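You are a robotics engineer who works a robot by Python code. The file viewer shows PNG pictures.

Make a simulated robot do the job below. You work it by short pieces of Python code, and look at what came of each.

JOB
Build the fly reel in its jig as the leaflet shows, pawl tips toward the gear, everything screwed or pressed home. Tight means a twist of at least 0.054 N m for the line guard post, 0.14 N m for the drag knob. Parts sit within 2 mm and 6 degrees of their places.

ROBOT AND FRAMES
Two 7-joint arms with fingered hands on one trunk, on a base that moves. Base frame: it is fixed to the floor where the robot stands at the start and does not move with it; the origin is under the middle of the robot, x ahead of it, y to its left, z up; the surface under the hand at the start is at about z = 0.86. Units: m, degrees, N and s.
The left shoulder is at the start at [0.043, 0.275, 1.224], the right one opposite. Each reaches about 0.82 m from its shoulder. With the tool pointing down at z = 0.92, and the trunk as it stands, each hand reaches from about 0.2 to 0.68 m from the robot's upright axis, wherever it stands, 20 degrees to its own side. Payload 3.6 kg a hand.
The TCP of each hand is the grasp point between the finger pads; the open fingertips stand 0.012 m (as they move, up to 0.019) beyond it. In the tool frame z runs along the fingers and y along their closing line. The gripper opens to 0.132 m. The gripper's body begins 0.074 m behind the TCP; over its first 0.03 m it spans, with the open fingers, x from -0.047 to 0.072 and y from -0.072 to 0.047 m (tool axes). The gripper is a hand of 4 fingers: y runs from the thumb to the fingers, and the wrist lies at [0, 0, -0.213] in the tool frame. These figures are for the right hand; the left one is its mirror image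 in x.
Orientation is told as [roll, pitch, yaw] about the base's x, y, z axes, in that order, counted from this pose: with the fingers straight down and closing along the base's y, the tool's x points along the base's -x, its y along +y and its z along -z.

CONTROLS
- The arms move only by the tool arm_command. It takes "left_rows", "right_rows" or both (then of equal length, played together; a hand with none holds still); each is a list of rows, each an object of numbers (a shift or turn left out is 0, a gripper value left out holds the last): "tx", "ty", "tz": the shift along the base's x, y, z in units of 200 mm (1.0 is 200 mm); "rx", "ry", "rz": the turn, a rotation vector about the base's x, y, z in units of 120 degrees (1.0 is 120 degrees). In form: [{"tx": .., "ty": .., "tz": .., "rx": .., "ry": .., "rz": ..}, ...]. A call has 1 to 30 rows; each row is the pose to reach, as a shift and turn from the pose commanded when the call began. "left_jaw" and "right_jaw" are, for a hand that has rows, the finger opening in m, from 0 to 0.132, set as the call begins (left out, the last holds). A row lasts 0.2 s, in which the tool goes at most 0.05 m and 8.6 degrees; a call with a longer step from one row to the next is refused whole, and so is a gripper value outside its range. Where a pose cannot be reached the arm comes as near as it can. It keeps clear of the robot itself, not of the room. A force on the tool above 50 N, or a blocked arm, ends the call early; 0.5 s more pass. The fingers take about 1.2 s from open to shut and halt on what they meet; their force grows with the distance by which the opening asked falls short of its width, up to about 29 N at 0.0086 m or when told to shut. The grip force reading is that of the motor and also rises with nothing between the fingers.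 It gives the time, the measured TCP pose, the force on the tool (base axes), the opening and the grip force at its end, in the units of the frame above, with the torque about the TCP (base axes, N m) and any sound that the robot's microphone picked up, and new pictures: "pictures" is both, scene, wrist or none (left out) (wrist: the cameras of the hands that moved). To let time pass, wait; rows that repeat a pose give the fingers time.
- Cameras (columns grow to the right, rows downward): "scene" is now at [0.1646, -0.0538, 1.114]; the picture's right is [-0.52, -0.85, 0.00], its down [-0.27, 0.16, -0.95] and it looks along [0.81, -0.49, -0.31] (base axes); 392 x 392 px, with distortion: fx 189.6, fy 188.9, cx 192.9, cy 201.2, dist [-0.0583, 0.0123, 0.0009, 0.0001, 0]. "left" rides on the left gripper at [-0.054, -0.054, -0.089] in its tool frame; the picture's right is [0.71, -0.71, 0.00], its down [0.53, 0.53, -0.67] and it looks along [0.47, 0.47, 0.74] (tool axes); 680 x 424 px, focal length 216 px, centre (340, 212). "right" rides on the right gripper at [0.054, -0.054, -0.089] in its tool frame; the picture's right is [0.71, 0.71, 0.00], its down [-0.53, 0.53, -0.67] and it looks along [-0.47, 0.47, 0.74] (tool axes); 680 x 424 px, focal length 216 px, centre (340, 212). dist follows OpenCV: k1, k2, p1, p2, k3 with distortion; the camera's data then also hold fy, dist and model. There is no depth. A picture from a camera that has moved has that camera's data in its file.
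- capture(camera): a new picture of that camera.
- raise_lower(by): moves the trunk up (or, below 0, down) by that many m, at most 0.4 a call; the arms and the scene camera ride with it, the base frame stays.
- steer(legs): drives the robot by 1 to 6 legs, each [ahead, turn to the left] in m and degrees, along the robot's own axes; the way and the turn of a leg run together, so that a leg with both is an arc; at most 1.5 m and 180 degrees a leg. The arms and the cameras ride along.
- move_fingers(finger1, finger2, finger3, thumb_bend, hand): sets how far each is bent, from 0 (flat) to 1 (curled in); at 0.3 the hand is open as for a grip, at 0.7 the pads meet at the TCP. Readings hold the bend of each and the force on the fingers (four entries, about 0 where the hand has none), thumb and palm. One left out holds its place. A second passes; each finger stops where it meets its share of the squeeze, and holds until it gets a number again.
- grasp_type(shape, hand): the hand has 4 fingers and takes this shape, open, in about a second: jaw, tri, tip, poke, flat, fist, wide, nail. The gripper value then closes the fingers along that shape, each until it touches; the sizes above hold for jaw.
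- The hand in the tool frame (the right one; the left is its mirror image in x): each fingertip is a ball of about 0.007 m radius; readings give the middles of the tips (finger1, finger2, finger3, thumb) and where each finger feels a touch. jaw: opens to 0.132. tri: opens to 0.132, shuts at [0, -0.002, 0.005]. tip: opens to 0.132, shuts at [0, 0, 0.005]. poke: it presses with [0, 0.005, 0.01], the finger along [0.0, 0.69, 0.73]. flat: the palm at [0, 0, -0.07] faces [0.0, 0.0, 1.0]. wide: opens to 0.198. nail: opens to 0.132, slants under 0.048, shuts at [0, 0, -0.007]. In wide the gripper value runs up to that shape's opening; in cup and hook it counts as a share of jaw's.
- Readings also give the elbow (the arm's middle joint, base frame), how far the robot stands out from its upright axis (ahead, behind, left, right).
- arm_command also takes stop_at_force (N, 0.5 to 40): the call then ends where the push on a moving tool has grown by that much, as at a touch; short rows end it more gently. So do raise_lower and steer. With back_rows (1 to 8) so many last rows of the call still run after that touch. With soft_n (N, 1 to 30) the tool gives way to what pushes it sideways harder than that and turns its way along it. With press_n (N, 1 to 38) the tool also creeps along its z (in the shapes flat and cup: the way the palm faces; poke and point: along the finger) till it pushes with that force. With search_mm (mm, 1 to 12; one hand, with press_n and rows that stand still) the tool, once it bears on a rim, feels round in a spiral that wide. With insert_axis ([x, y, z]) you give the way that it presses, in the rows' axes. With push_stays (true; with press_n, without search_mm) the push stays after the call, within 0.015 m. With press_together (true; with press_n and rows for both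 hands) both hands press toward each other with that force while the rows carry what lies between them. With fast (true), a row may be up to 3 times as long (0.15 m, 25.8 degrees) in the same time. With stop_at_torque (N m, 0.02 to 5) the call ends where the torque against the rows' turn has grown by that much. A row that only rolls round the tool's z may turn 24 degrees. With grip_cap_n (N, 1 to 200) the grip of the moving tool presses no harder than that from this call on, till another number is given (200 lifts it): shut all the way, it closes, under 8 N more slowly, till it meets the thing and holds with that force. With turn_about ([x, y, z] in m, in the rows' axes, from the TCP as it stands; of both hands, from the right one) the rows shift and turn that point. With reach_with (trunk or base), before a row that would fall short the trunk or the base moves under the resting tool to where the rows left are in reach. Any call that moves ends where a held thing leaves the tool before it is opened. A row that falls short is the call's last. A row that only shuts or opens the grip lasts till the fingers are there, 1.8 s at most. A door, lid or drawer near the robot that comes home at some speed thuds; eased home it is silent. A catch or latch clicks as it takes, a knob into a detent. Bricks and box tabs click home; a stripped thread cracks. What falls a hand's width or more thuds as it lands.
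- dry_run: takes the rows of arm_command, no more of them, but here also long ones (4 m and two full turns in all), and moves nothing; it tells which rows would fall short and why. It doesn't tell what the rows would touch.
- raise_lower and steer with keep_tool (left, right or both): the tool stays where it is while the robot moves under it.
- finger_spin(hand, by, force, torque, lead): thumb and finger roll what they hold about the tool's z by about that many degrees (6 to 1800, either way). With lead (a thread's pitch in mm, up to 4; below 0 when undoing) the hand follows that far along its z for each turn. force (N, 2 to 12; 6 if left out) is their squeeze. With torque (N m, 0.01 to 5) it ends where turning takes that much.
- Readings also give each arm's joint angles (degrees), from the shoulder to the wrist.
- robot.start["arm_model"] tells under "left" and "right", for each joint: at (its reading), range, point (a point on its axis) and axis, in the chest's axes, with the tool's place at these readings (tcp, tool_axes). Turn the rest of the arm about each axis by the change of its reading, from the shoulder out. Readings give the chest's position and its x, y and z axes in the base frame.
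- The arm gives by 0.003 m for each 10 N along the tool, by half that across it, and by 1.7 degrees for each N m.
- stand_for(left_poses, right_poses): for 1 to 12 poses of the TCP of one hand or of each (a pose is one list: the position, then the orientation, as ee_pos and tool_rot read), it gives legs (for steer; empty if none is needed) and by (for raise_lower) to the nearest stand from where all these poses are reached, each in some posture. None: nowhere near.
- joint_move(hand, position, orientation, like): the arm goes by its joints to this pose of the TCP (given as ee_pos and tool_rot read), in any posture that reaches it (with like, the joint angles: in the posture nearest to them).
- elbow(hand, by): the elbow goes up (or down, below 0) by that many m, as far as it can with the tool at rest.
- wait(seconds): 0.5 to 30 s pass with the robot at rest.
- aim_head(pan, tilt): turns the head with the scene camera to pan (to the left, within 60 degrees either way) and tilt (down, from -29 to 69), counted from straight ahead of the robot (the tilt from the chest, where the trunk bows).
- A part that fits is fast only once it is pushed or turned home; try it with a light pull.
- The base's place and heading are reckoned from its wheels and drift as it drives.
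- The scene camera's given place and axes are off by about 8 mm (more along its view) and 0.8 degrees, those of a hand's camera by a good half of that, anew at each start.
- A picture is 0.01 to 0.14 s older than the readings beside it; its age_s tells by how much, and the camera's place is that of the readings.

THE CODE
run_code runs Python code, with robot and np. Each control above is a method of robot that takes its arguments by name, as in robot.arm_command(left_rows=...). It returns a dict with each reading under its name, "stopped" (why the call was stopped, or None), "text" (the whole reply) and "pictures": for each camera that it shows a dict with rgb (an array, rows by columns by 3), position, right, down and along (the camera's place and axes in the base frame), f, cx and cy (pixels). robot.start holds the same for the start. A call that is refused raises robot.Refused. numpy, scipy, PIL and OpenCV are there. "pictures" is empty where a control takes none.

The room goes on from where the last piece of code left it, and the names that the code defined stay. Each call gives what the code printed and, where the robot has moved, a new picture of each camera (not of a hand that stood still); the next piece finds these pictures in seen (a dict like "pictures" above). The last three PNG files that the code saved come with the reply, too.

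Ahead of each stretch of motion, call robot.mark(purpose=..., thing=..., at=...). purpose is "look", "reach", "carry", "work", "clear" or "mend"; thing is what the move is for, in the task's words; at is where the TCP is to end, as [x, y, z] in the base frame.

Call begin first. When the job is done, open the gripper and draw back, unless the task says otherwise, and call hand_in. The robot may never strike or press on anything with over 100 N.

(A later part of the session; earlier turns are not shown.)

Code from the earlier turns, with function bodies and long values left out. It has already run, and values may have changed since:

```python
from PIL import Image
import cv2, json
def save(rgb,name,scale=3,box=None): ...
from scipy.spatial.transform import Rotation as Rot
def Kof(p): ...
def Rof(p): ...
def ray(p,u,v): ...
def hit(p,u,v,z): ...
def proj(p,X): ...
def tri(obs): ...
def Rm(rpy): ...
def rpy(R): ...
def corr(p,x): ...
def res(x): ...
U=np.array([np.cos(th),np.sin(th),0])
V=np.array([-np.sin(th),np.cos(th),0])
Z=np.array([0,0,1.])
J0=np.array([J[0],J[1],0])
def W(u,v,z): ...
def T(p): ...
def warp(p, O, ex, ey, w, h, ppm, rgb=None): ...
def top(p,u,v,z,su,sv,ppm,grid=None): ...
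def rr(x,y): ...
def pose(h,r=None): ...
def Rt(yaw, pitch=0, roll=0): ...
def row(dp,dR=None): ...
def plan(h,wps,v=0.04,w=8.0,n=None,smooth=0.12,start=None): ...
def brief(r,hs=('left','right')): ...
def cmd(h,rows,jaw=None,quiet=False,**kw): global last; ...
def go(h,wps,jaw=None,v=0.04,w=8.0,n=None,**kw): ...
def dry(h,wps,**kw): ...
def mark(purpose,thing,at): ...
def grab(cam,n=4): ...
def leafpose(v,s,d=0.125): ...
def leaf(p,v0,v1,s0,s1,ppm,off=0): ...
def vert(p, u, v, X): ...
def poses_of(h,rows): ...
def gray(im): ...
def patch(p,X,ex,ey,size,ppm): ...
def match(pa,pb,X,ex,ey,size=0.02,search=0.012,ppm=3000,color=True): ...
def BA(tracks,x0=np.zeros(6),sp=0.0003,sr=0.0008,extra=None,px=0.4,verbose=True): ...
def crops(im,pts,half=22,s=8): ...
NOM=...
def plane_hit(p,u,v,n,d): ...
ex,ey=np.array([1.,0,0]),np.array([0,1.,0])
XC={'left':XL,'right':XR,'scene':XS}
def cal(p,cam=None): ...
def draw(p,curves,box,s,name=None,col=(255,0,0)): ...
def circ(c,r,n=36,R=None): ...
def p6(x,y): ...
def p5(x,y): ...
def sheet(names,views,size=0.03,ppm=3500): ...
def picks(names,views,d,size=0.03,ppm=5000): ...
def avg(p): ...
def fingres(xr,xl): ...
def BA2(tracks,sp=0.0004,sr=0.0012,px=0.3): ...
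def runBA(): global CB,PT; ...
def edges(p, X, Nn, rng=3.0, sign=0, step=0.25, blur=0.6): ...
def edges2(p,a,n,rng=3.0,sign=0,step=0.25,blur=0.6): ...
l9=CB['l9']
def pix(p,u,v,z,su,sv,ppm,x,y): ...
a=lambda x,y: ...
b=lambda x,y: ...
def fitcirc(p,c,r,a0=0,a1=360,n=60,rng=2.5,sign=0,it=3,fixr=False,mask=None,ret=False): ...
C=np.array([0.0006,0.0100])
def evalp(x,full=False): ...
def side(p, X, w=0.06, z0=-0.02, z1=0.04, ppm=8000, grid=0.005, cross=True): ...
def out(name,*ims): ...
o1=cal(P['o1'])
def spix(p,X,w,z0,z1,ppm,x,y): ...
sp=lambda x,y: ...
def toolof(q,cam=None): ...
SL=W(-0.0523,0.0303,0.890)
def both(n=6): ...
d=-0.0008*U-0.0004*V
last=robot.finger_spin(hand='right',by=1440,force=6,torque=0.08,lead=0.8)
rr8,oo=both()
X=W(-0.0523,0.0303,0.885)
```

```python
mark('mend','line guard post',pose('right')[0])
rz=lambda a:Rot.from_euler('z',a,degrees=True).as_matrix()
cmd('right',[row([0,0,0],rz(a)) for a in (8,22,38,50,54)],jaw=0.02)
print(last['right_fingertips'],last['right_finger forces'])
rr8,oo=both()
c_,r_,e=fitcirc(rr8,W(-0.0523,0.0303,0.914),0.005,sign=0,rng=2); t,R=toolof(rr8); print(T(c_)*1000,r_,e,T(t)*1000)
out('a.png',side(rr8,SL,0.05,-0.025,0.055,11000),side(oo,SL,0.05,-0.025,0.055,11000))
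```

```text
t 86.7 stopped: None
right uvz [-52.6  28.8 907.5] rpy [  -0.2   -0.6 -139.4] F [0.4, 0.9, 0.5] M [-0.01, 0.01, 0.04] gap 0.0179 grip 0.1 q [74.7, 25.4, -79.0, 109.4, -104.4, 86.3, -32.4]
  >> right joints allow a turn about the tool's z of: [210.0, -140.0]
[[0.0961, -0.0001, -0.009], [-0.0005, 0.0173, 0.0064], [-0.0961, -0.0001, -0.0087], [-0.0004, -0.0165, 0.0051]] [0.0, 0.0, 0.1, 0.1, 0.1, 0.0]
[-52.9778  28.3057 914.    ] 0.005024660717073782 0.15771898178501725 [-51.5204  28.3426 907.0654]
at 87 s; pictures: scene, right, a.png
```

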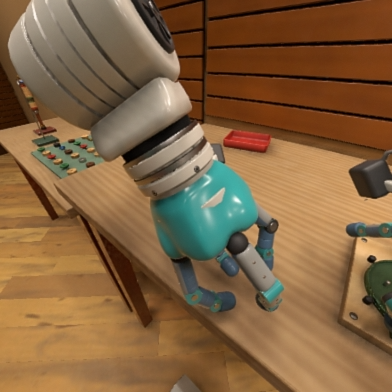

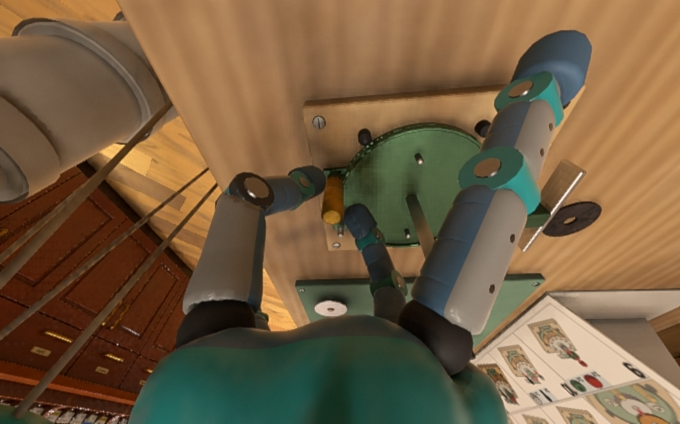

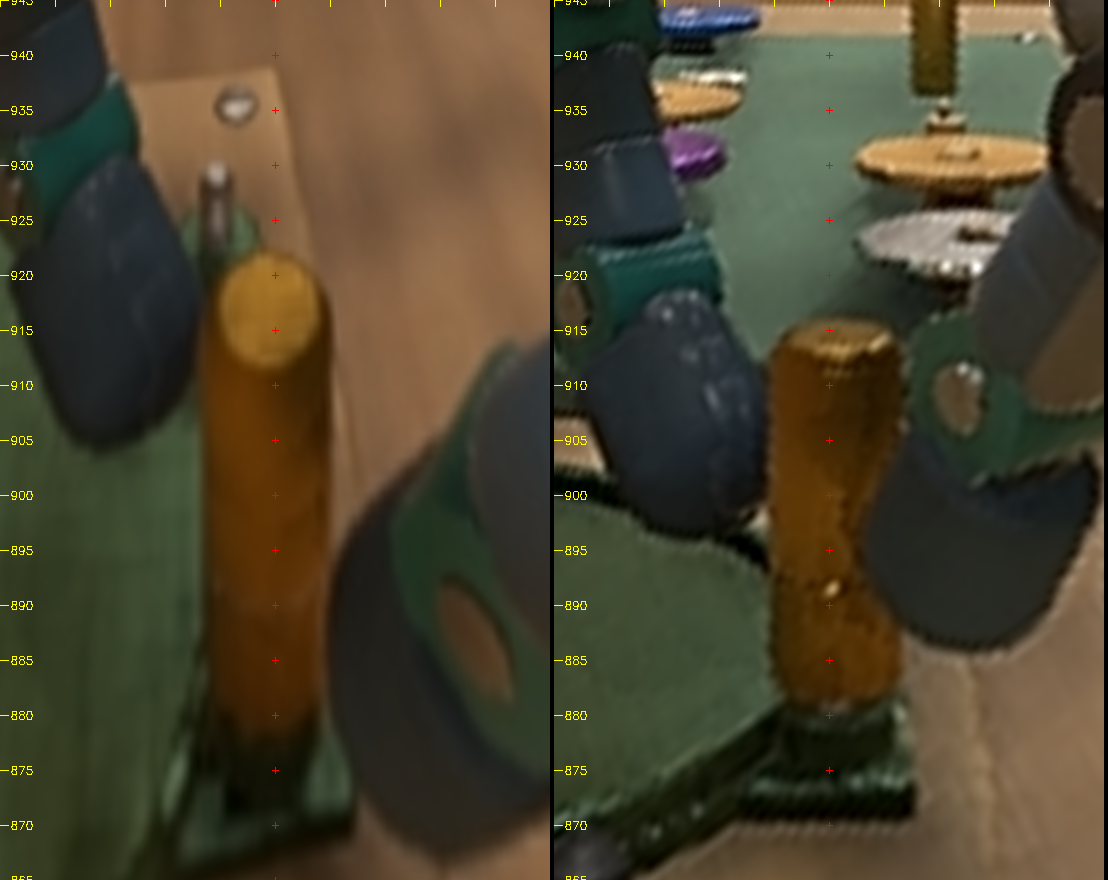

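```python
mark('work','line guard post',pose('right')[0]-0.002*Z)
cmd('right',[row(-0.0013*U+0.0005*V)],quiet=True)
last=robot.finger_spin(hand='right',by=1080,force=8,torque=0.08,lead=0.8); brief(last,('right',))
print(last['right_fingertips'],last['right_finger forces'],last.get('right_touch'))
rr8,oo=both()
out('a.png',side(rr8,SL,0.05,-0.025,0.055,11000),side(oo,SL,0.05,-0.025,0.055,11000))
```

```text
t 138.6 stopped: the grip shut on nothing
right uvz [-51.9  31.  901.5] rpy [  0.2  -0.9 -70.2] F [0.6, -0.9, -1.4] M [0.0, -0.01, -0.02] gap 0.0 grip 8.3 q [82.7, 25.4, -87.7, 109.3, -100.9, 77.7, -98.5]
  >> fingers rolled: 483.0
  >> strokes: 6
  >> stopped: the grip shut on nothing
[[0.0845, -0.0007, -0.0004], [0.0009, 0.0053, 0.0048], [-0.08, 0.0007, 0.0028], [0.0002, -0.0025, 0.0048]] [0.0, 0.1, 0.0, 0.0, 0.1, 0.0] None
at 139 s; pictures: scene, right, a.png
```

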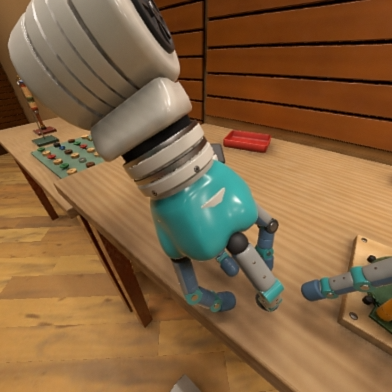

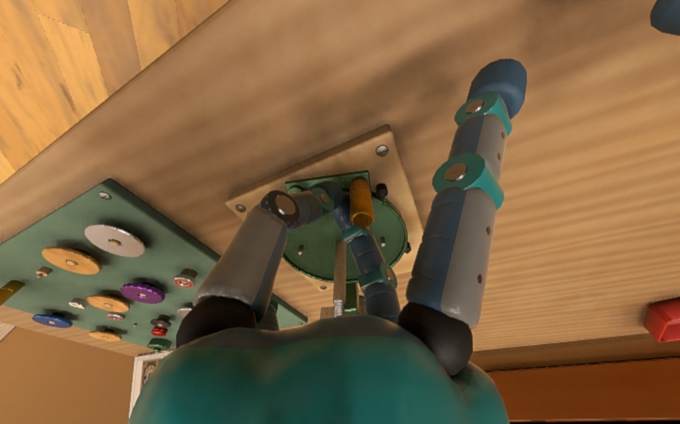

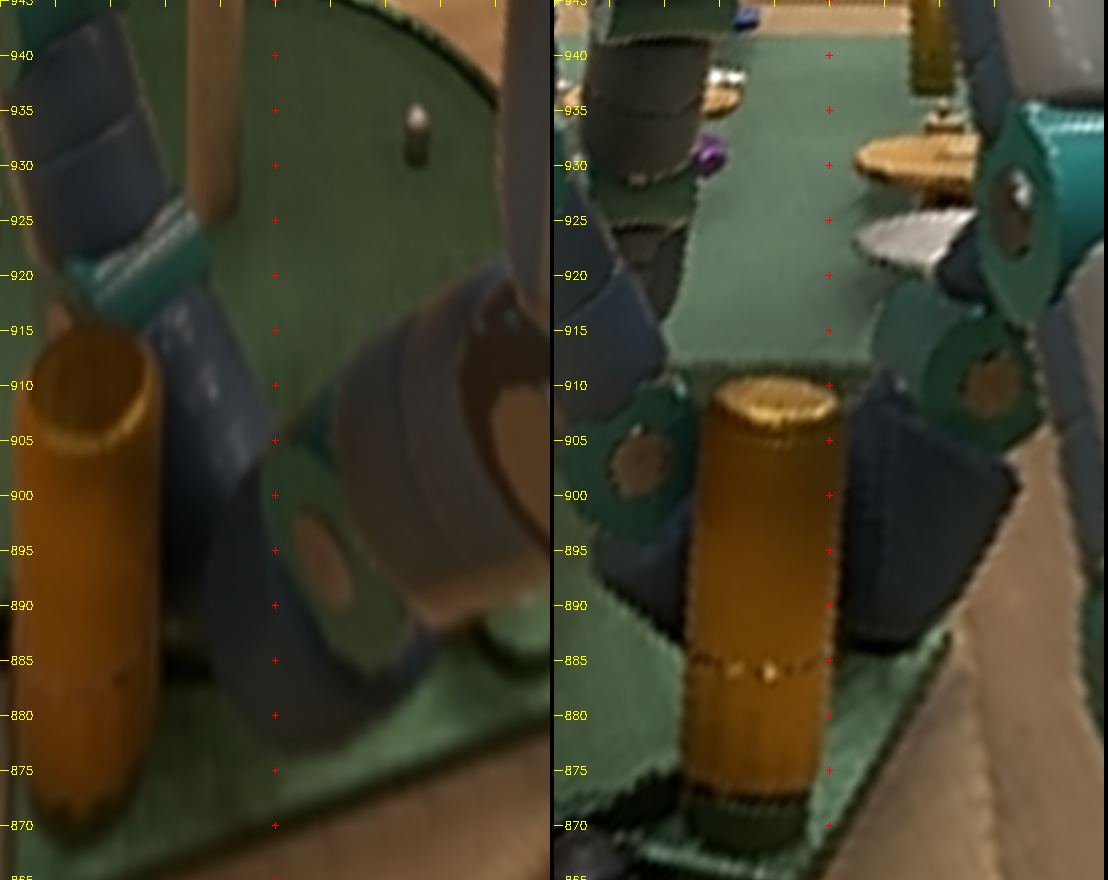

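```python
print(last['text'][-700:])
out('a.png',side(oo,W(C[0],C[1],0.9),0.17,-0.055,0.06,8000))
Image.fromarray(top(rr8,0.0,0.01,0.878,0.18,0.18,6000,0.01)).save('b.png')
save(rr8['rgb'],'c.png',5,(220,110,460,330))
```

```text
right_shape: tip
right_bend: [0.17, 0.71, 0.22, 0.7]
right_finger forces: [0.0, 0.1, 0.0, 0.0, 0.1, 0.0]
right_fingertips: [[0.0845, -0.0007, -0.0004], [0.0009, 0.0053, 0.0048], [-0.08, 0.0007, 0.0028], [0.0002, -0.0025, 0.0048]]
right_joint angles: [82.7, 25.4, -87.7, 109.3, -100.9, 77.7, -98.5]
right_elbow: [0.3873, -0.6001, 1.1901]
trunk travel left (down, up): [-0.483, 0.192]
robot x, y, heading: [0.1388, -0.2057, -16.9]
stands out: [0.414, 0.256, 0.484, 0.367]
chest position: [0.1407, -0.2092, 1.206]
chest axes: [[0.9567, -0.2907, -0.014], [0.2908, 0.9568, 0.0001], [0.0134, -0.0042, 0.9999]]
head pan, tilt: [40.0, 38.0]
fingers rolled: 483.0
strokes: 6
stopped: the grip shut on nothing
at 139 s; pictures: a.png, b.png, c.png
```

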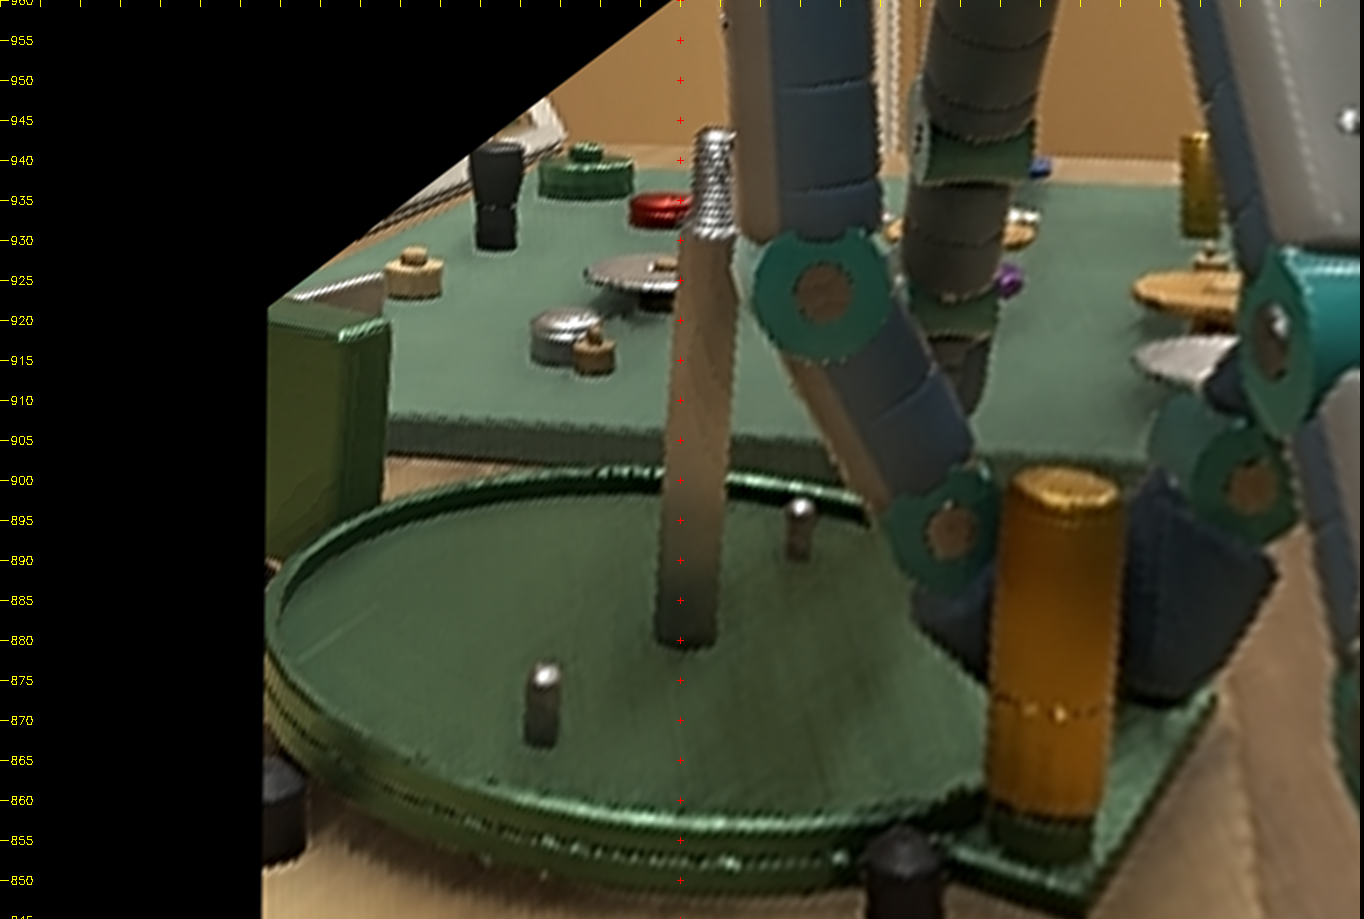

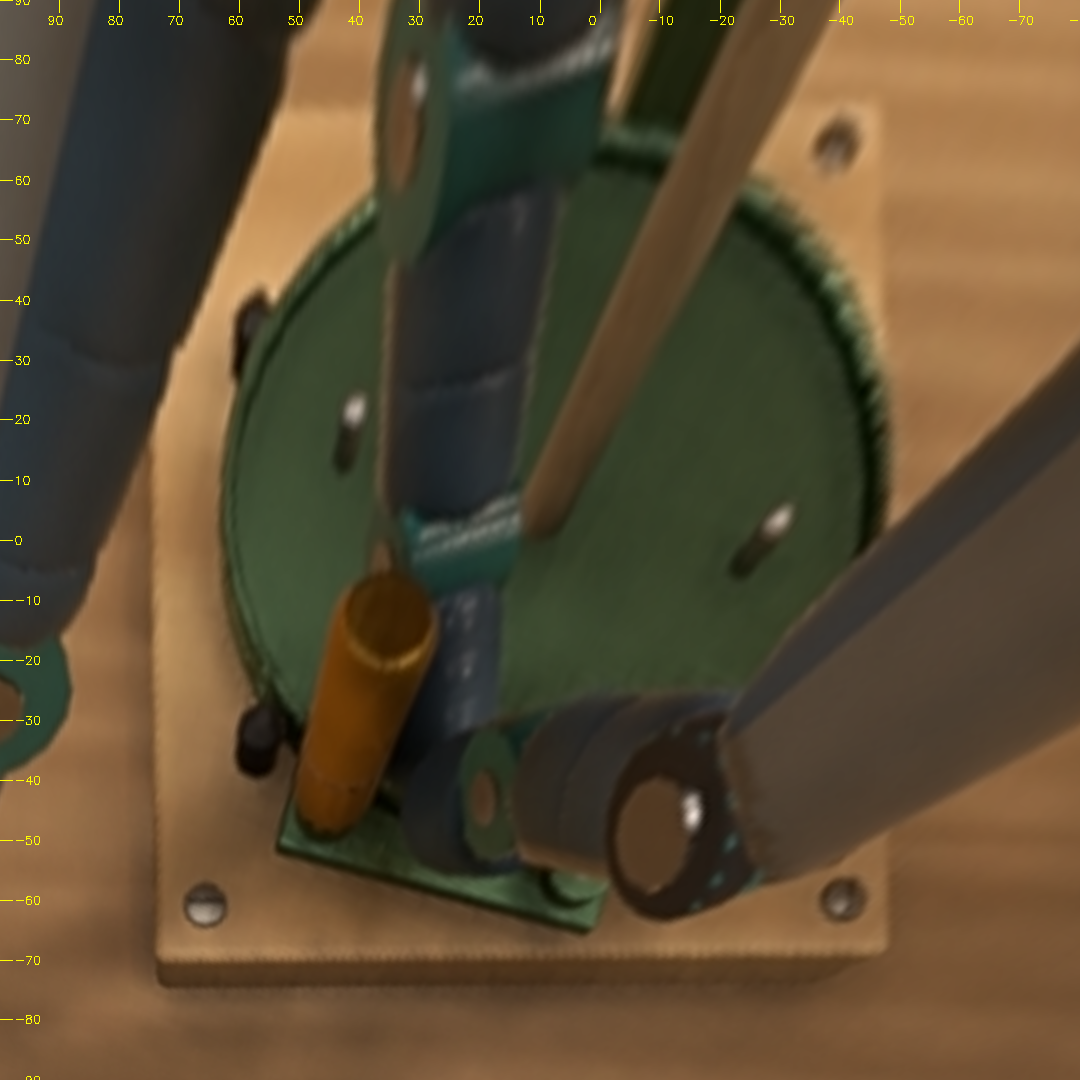

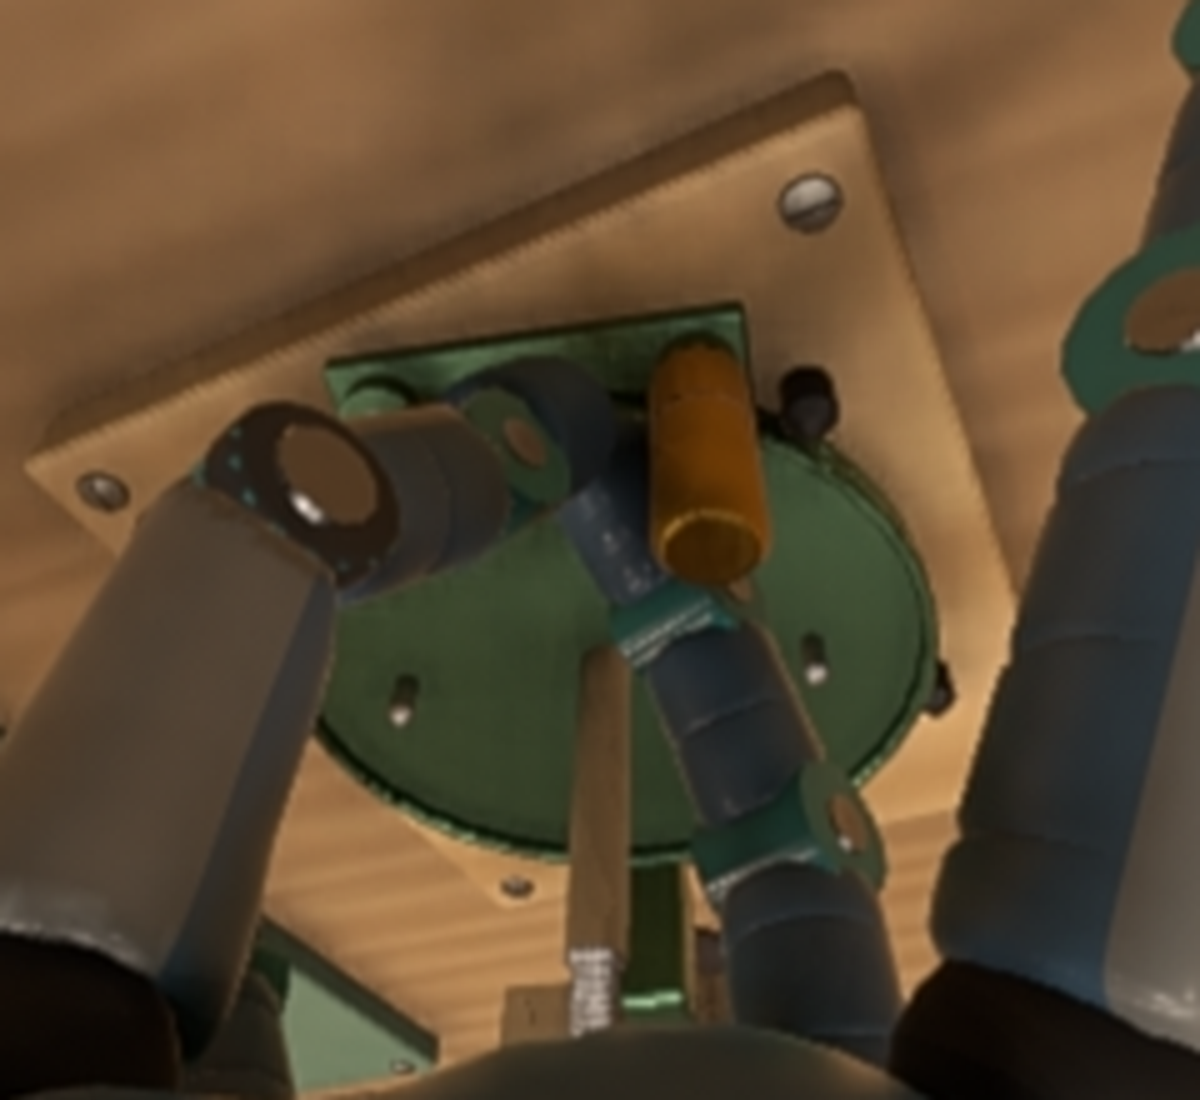

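```python
so=lambda x,y:spix(oo,W(C[0],C[1],0.9),0.17,-0.055,0.06,8000,x,y)
sr_=lambda x,y:np.array([220+x/5,110+y/5])
Q={}
for n,a,b in [('postTop',so(1066,486),sr_(713,547)),('spBase',so(686,640),sr_(604,662)),('pinL',so(546,674),sr_(816,673)),('pinR',so(800,508),sr_(401,715)),('shoulder',so(710,232),sr_(594,962))]:
    Q[n],e=tri([(oo,*a),(rr8,*b)]); print(n,T(Q[n])*1000,e)
print(T(toolof(rr8)[0])*1000)
d=T(Q['pinL'])-T(Q['pinR']); print('yaw',np.degrees(np.arctan2(-d[0],d[1])))
ax=Q['shoulder']-Q['spBase']; print(T(J0+ax)*1000)
```

```text
postTop [-48.0282  46.5024 913.8053] [array([ 0.4, -0.1]), array([-0.1, -0.4])]
spBase [ -0.1833  11.4901 881.1495] [array([ 1. , -0.3]), array([-0.1, -0.7])]
pinL [  7.6322  43.6301 888.516 ] [array([ 0.5, -0.2]), array([-0. , -0.3])]
pinR [ -8.9878 -20.2807 888.2696] [array([ 0.7, -0.2]), array([-0. , -0.6])]
shoulder [ -3.5752  12.411  932.0574] [array([ 1.2, -0.1]), array([-0.1, -0.9])]
[-51.9295  31.2163 902.0724]
yaw -14.576952259332193
[-3.3919  0.921  50.9079]
at 139 s; pictures: none, as the robot has not moved
```

```python
def az(a): return np.cos(np.radians(a))*U+np.sin(np.radians(a))*V
t,R=toolof(rr8); tg=W(-0.0473,0.0463,0.908); d=tg-t
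mark('mend','reel frame',tg)
d1=0.003*az(290)+0.003*Z
cmd('right',[row(d1),row(d1),row(d1+0.004*az(20)),row(d1*0.5+d*0.5+0.003*az(20)),row(d),row(d)],jaw=0.03)
print(last['right_fingertips'],last['right_finger forces'],last.get('right_touch'))
rr8,oo=both()
c_,r_,e=fitcirc(rr8,W(-0.048,0.0465,0.9138),0.005,sign=0,rng=2); t,R=toolof(rr8); print(T(c_)*1000,r_,e,T(t)*1000)
out('a.png',side(rr8,tg,0.05,-0.04,0.03,11000),side(oo,tg,0.05,-0.04,0.03,11000))
```

```text
t 140.1 stopped: None
right uvz [-46.5  47.4 906. ] rpy [  0.2  -0.9 -70.2] F [0.8, -0.3, 0.2] M [-0.01, -0.03, -0.02] gap 0.0295 grip 0.0 q [83.7, 23.0, -86.8, 106.2, -99.5, 78.3, -99.4]
  >> right joints allow a turn about the tool's z of: [280.0, -70.0]
[[0.0969, -0.0002, -0.0098], [0.0008, 0.0208, 0.0049], [-0.0955, 0.0, -0.0079], [-0.0006, -0.022, 0.0064]] [0.0, 0.0, 0.0, 0.0, 0.0, 0.0] None
[-48.4778  46.2679 913.8   ] 0.00548500156534688 0.12143848991326163 [-46.577   46.4585 906.4921]
at 140 s; pictures: scene, right, a.png
```

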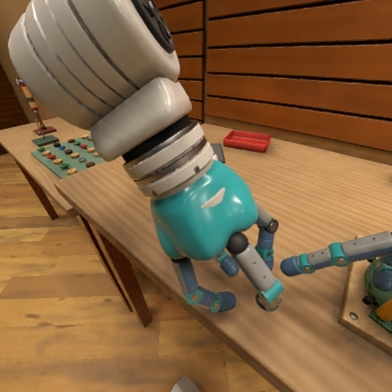

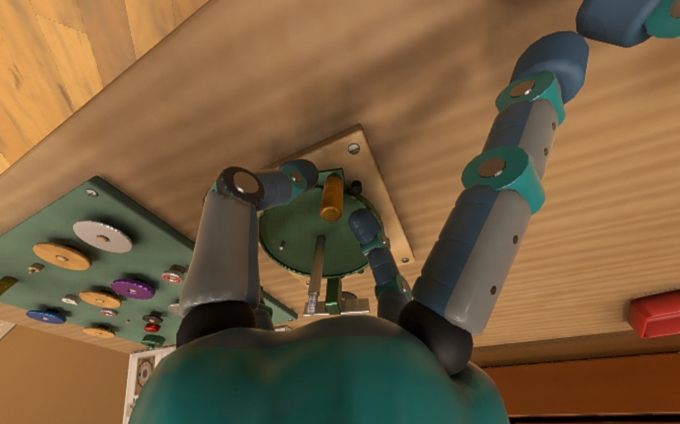

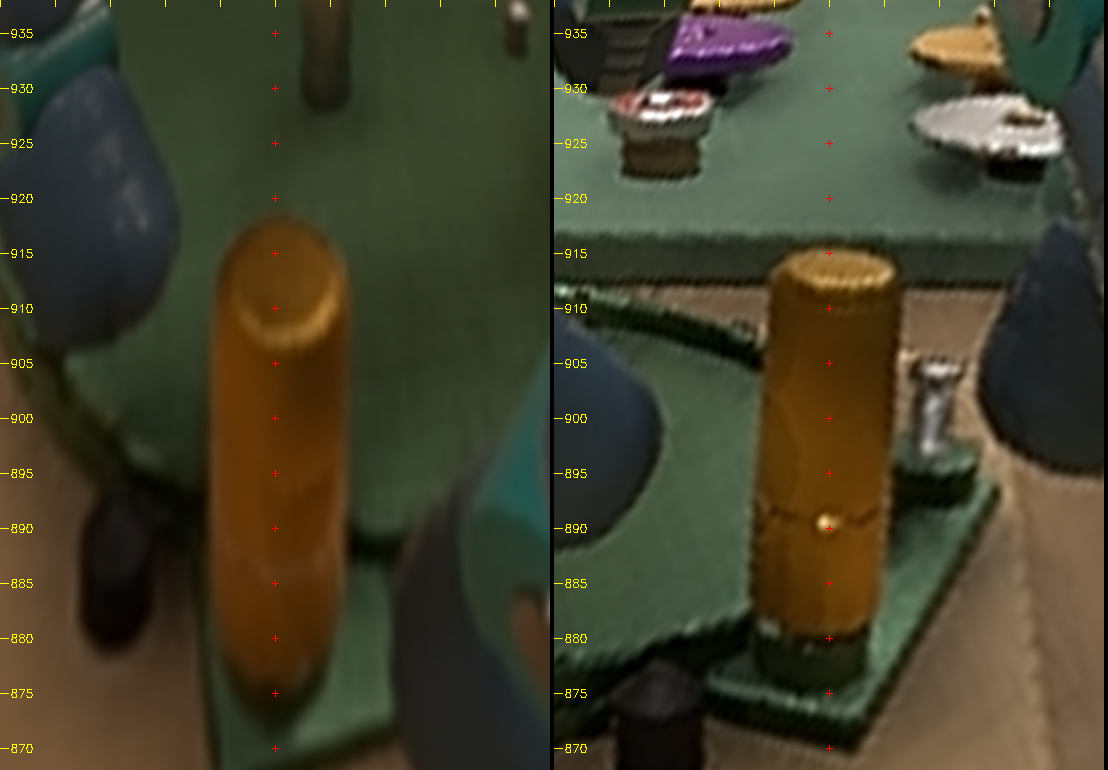

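```python
d0=-0.0011*U+0.001*Z
cmd('right',[row(d0)]*4,jaw=0.0,grip_cap_n=10,quiet=True)
c0_=np.array([0.0003,0.0108]); rel=np.array([-0.0475,0.0463])-c0_; rad=np.linalg.norm(rel); a0=np.degrees(np.arctan2(rel[1],rel[0])); print(rad,a0)
rows=[]
for k in (1,3,5.5,8,10.5,13,14.5,15.2):
    rows.append(row(rad*(az(a0+k)-az(a0)),rz(k*0.5)))
rows.append(row(rad*(az(a0+15.2)-az(a0))+0.001*U,rz(7.6)))
cmd('right',rows,stop_at_force=8)
print(last['right_fingertips'],last['right_finger forces'],last.get('right_touch'))
rr8,oo=both()
out('a.png',side(oo,W(C[0],C[1],0.9),0.17,-0.055,0.06,8000))
Image.fromarray(top(rr8,0.0,0.01,0.878,0.18,0.18,6000,0.01)).save('b.png')
```

```text
0.059540658377280314 143.39954642536532
t 143.5 stopped: None
right uvz [-54.8  31.5 908.8] rpy [  0.2  -0.8 -62.7] F [0.5, 0.9, -0.3] M [-0.03, -0.02, 0.04] gap 0.0082 grip 10.0 q [83.6, 25.7, -87.4, 110.1, -99.9, 77.6, -105.4]
  >> right joints allow a turn about the tool's z of: [290.0, -60.0]
[[0.0768, 0.0001, 0.0043], [-0.0005, 0.0111, 0.0048], [-0.075, 0.0002, 0.0042], [0.0, -0.0095, 0.0053]] [0.1, 9.3, 0.0, 0.0, 8.8, 0.1] [None, [-0.0006, 0.007, 0.0052], None, [-0.0003, -0.0044, 0.0048]]
at 144 s; pictures: scene, right, a.png, b.png
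```

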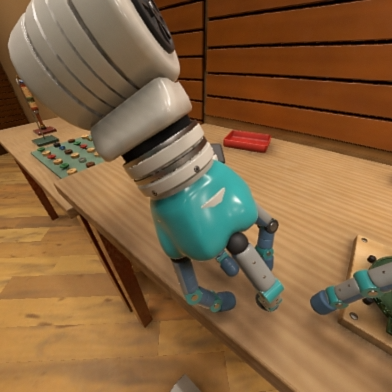

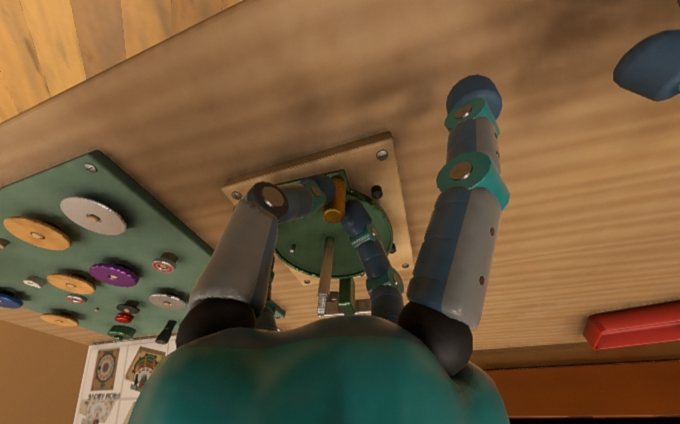

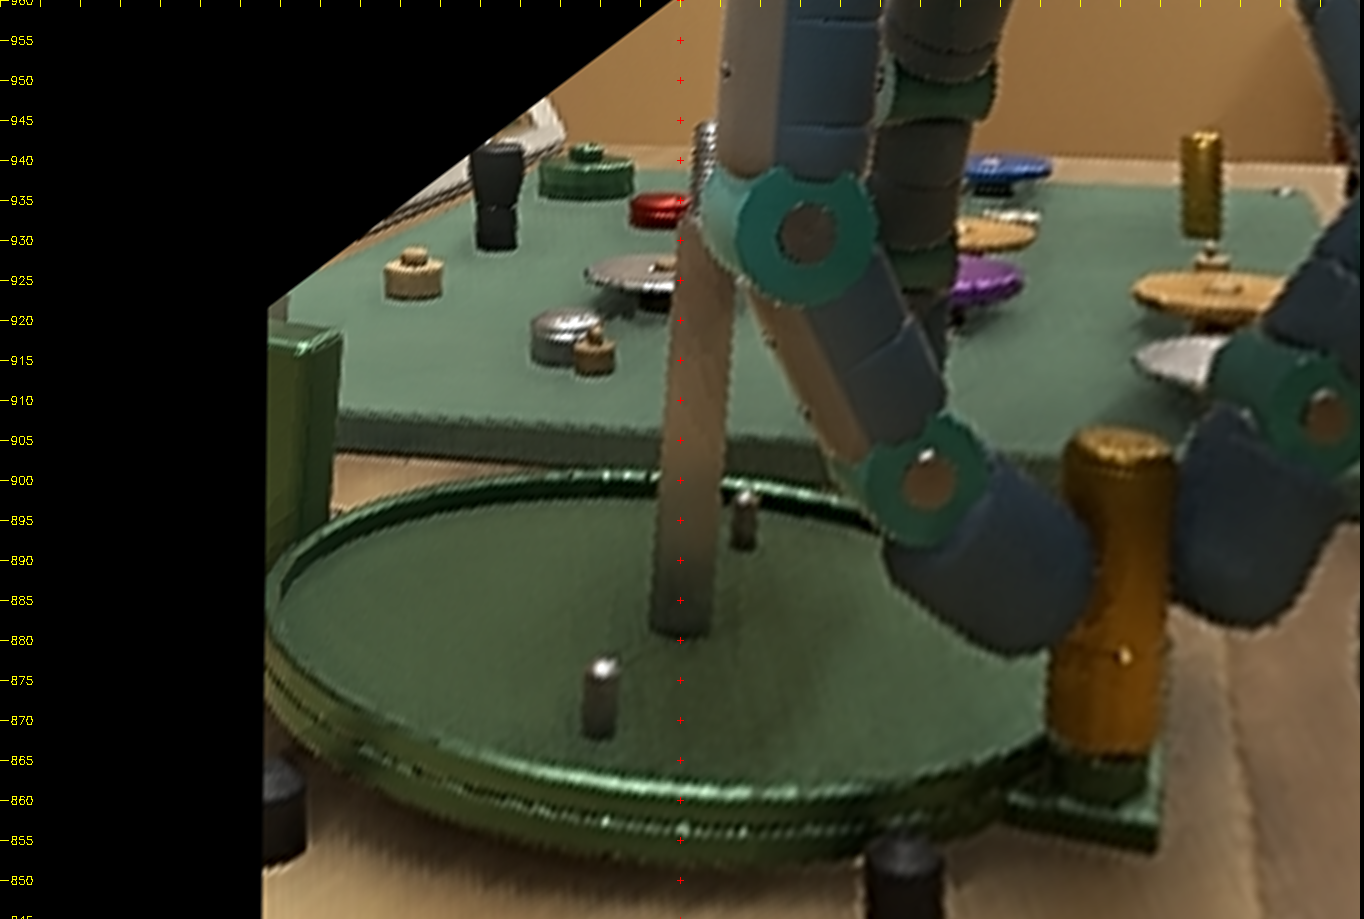

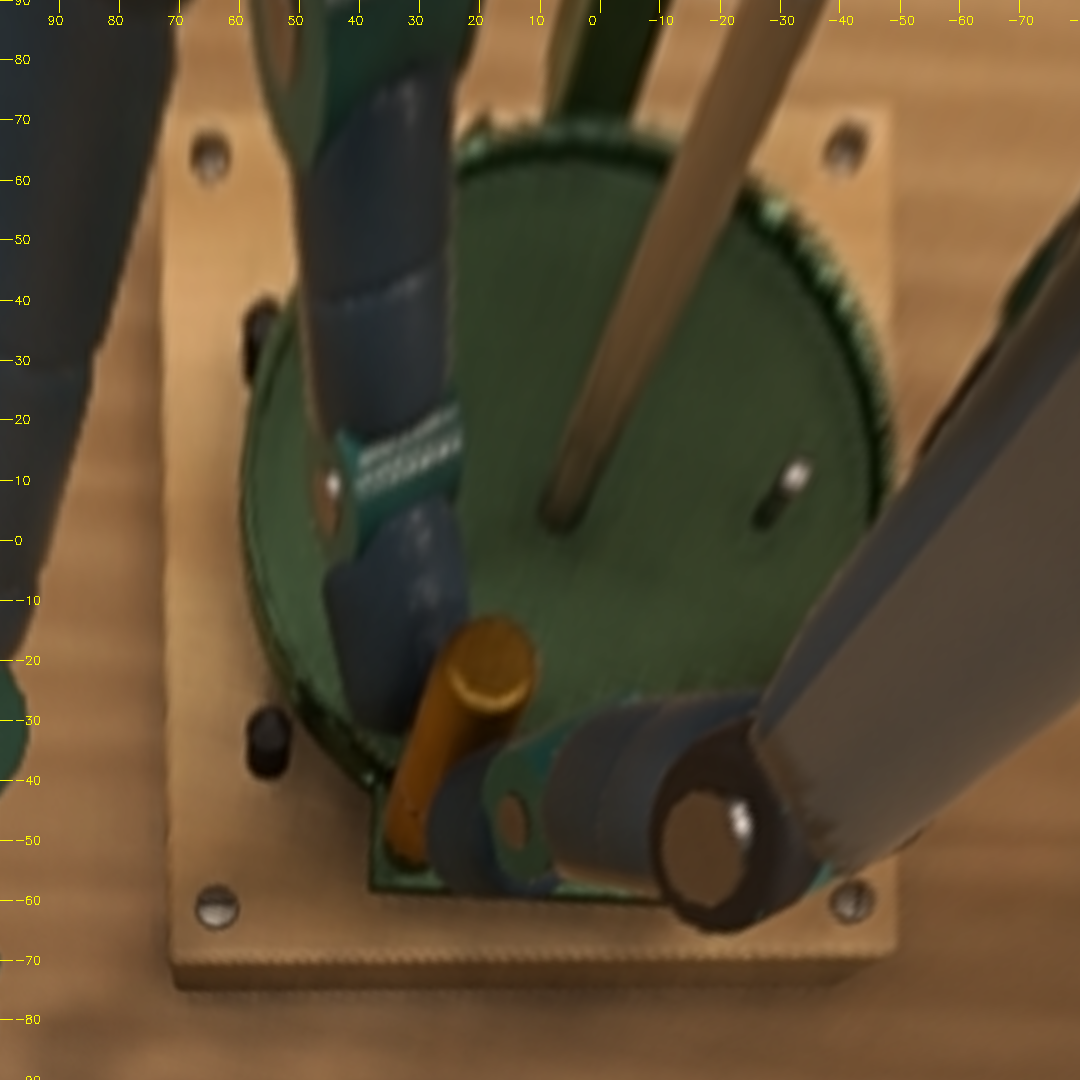

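```python
so=lambda x,y:spix(oo,W(C[0],C[1],0.9),0.17,-0.055,0.06,8000,x,y)
st_=lambda x,y:pix(rr8,0.0,0.01,0.878,0.18,0.18,6000,x,y)
for n,a,b in [('postTop',so(1120,445),st_(492,662)),('spBase',so(680,627),st_(561,512)),('pinR',so(746,497),st_(796,474)),('earCorner',so(1158,829),st_(372,887))]:
    Q[n],e=tri([(oo,*a),(rr8,*b)]); print(n,T(Q[n])*1000,e)
print('pinL',T(hit(oo,*so(603,666),0.890))*1000,T(hit(oo,*so(603,666),0.889))*1000)
print(T(toolof(rr8)[0])*1000)
```

```text
postTop [-53.0409  30.5373 913.9398] [array([ 0.6, -0.1]), array([-0. , -0.7])]
spBase [  1.2137   7.8581 880.9203] [array([ 0.3, -0.1]), array([-0. , -0.2])]
pinR [ -0.4055 -25.231  887.5151] [array([ 0.4, -0.1]), array([-0. , -0.3])]
earCorner [-57.0352  37.7558 876.1689] [array([ 0.3, -0.1]), array([ 0. , -0.4])]
pinL [  0.8785  44.1882 890.    ] [  1.5636  41.7786 889.    ]
[-54.2138  30.9584 908.5252]
at 144 s; pictures: none, as the robot has not moved
```

```python
def rot(axis,a): return Rot.from_rotvec(np.array(axis)*np.radians(a)).as_matrix()
t,R=toolof(rr8)
def comp(yaw,tip,roll,sh):
    R1=rz(yaw); piv=W(-0.058,-0.012,0.873); R2=rot(V,tip)@rot(U,-roll)
    return row(piv+R2@(t-piv)-t+sh,R2@R1)
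sh=-0.0015*U+0.0003*V
cmd('right',[comp(1.5,0,0,sh*.5),comp(3,0.3,0.1,sh),comp(3,1.3,0.4,sh),comp(3,2.4,0.8,sh),comp(3,3.5,1.1,sh),comp(3,4.2,1.3,sh)],stop_at_force=6)
print(last['right_fingertips'],last['right_finger forces'],last.get('right_touch'))
rr8,oo=both()
out('a.png',side(oo,W(C[0],C[1],0.9),0.17,-0.055,0.06,8000))
Image.fromarray(top(rr8,0.0,0.01,0.878,0.18,0.18,6000,0.01)).save('b.png')
```

```text
t 145.2 stopped: None
right uvz [-54.1  34.1 907.2] rpy [ -3.9   0.5 -59.5] F [0.1, 0.0, -0.2] M [-0.01, 0.0, 0.0] gap 0.0082 grip 9.9 q [83.3, 24.8, -86.7, 106.1, -95.1, 78.2, -112.9]
  >> right joints allow a turn about the tool's z of: [290.0, -60.0]
[[0.0768, 0.0001, 0.0043], [-0.0005, 0.0111, 0.0048], [-0.075, 0.0002, 0.0042], [0.0, -0.0095, 0.0053]] [0.0, 9.2, 0.0, 0.0, 9.5, 0.0] [None, [0.0004, 0.0075, 0.0051], None, [-0.0013, -0.0044, 0.0051]]
at 145 s; pictures: scene, right, a.png, b.png
```

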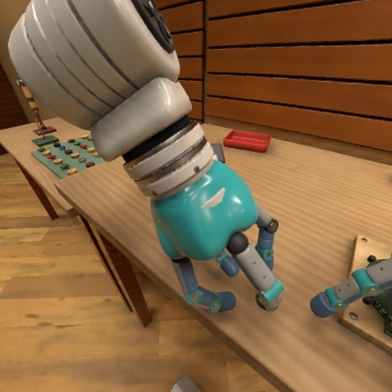

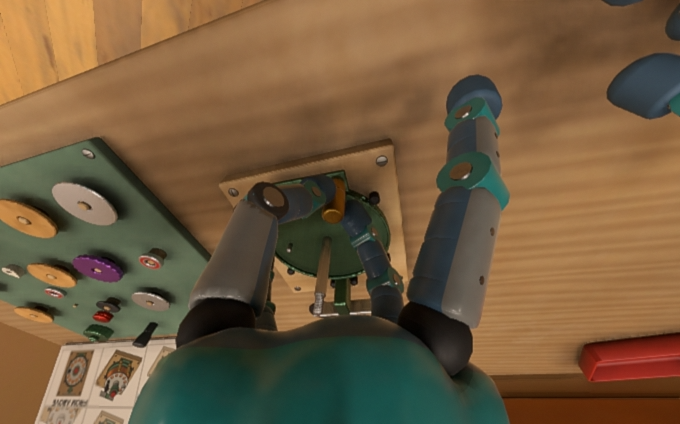

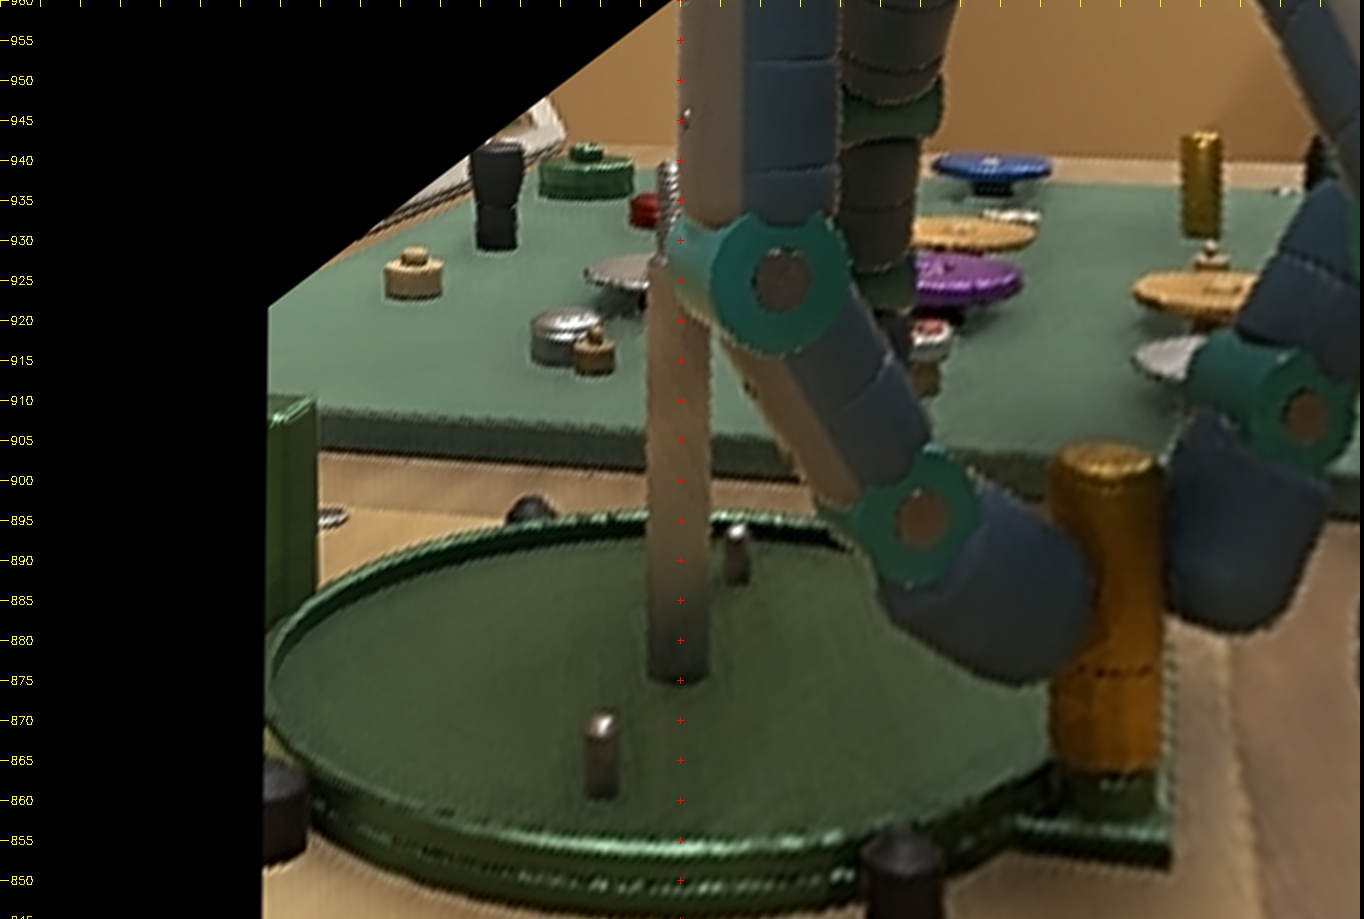

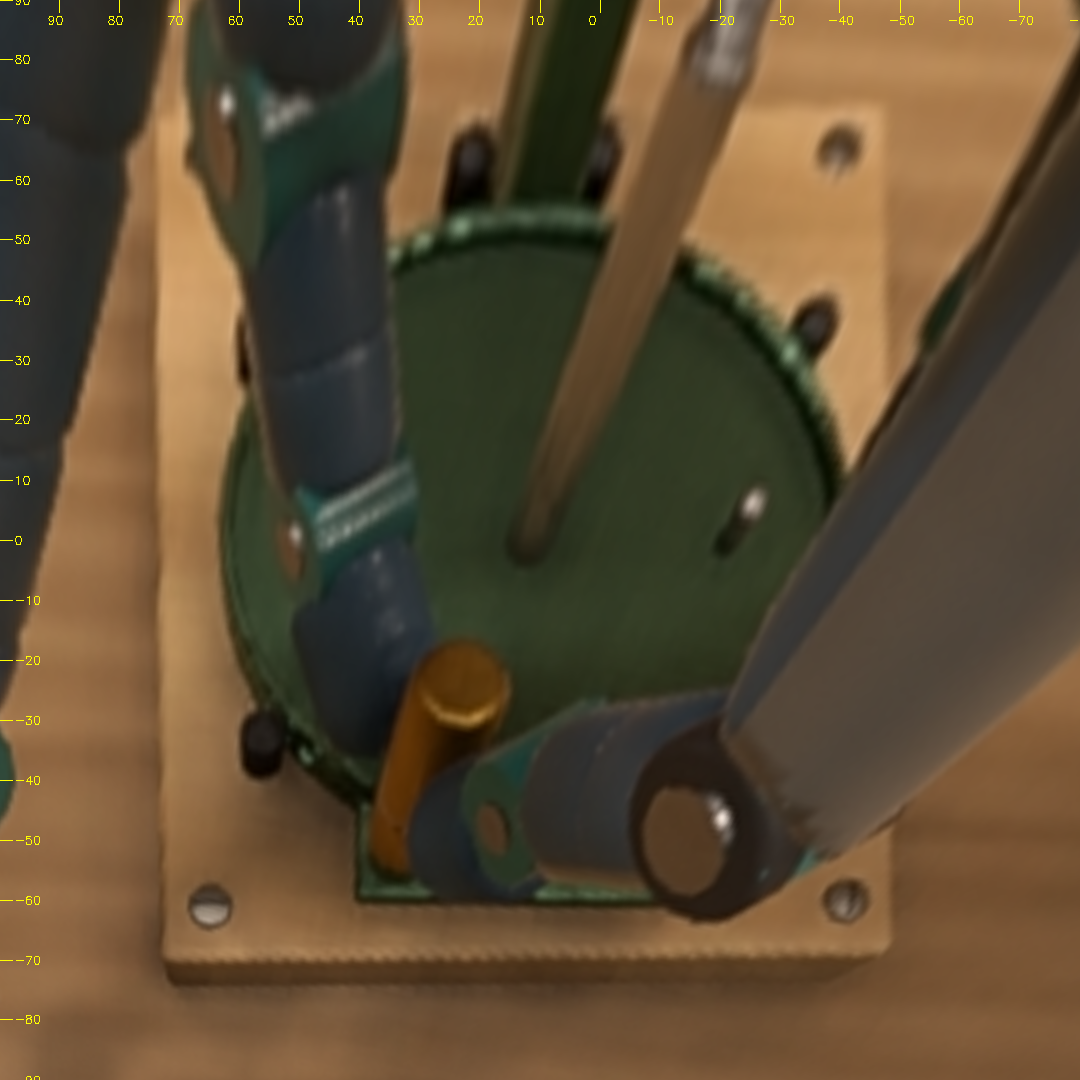

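```python
X=W(-0.0528,0.0322,0.895)
ob=cal(grab('left',16))
out('a.png',side(o1,W(-0.0523,0.0303,0.895),0.024,-0.027,0.023,20000,0.002,False),side(ob,X,0.024,-0.027,0.023,20000,0.002,False),side(l9,W(-0.0728,-0.3686,0.8825),0.024,-0.027,0.023,20000,0.002,False))
```

```text
at 145 s; pictures: a.png
```

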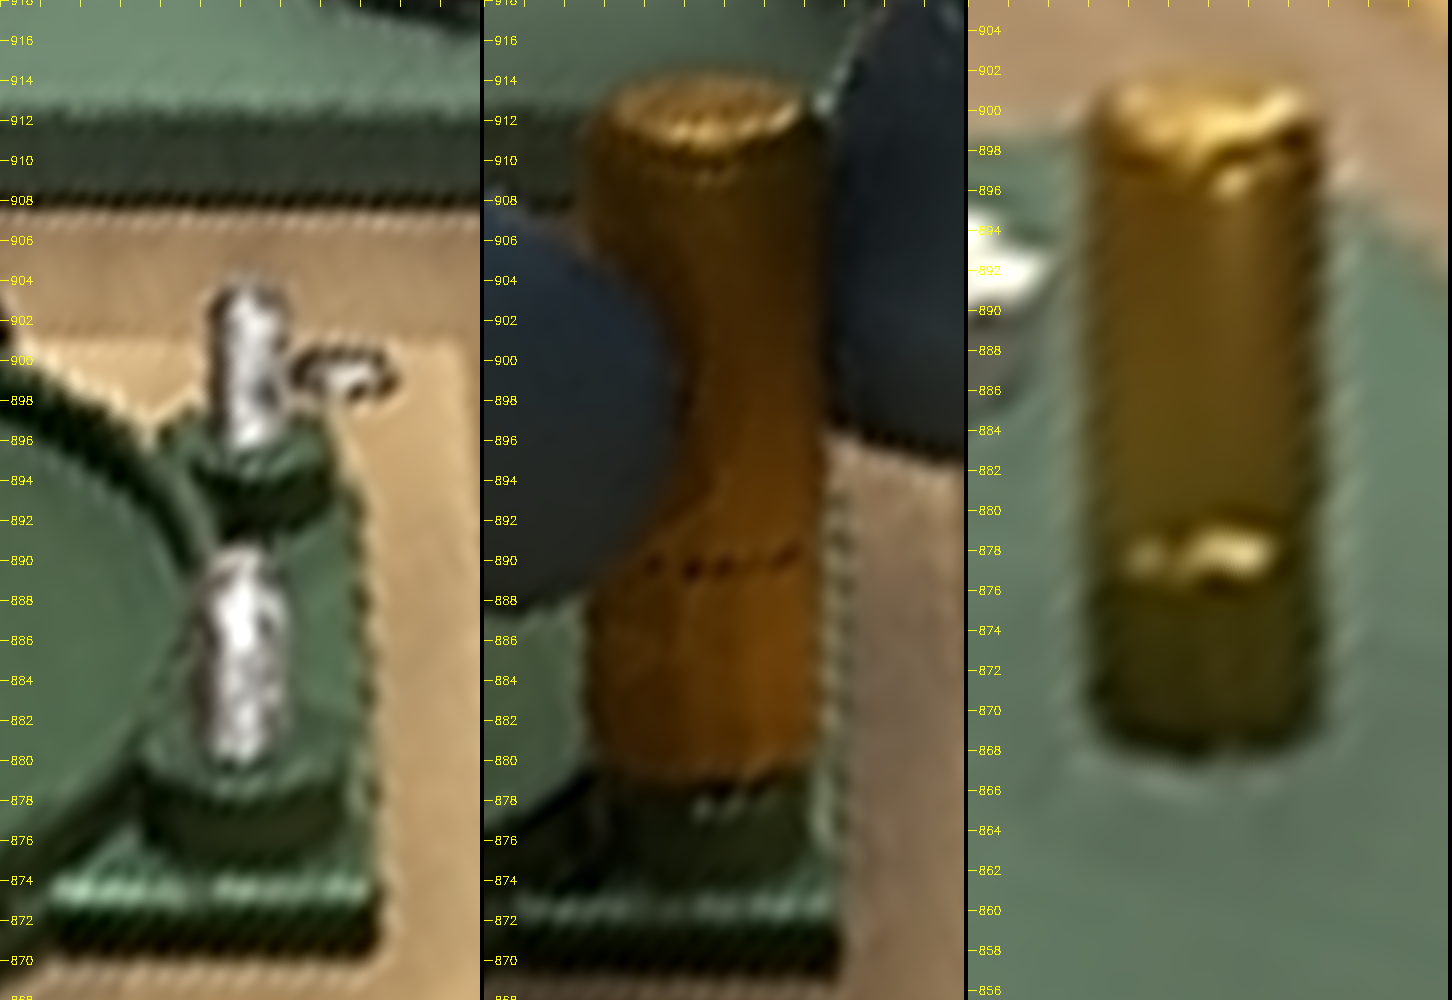

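```python
t,R=toolof(rr8)
def gridtool(im,y0,z0,ppm,step=0.01,sg=1):
    im=im.copy()
    for g in np.arange(-0.1,0.101,step):
        x=int(round((sg*g-y0)*ppm)); y=int(round((g-z0)*ppm))
        cv2.line(im,(x,0),(x,im.shape[0]),(255,255,0),1) if 0<=x<im.shape[1] else None
        cv2.line(im,(0,y),(im.shape[1],y),(255,255,0),1) if 0<=y<im.shape[0] else None
        cv2.putText(im,'%d'%round(g*1000),(x+2,12),0,0.4,(255,255,255),1);cv2.putText(im,'%d'%round(g*1000),(2,y-2),0,0.4,(255,255,255),1)
    return im
A=gridtool(warp(ob,t+R@np.array([0,0.07,-0.06]),-R[:,1],R[:,2],0.12,0.08,7000),-0.07,-0.06,7000,sg=-1)
q_=dict(corr(NOM['right'],XC['right'])); q_['rgb']=rr8['rgb']
B=gridtool(warp(q_,np.array([0.0105,-0.07,-0.06]),ey,np.array([0,0,1.]),0.075,0.08,7000),-0.07,-0.06,7000)
out('a.png',A,B)
```

```text
at 145 s; pictures: a.png
```

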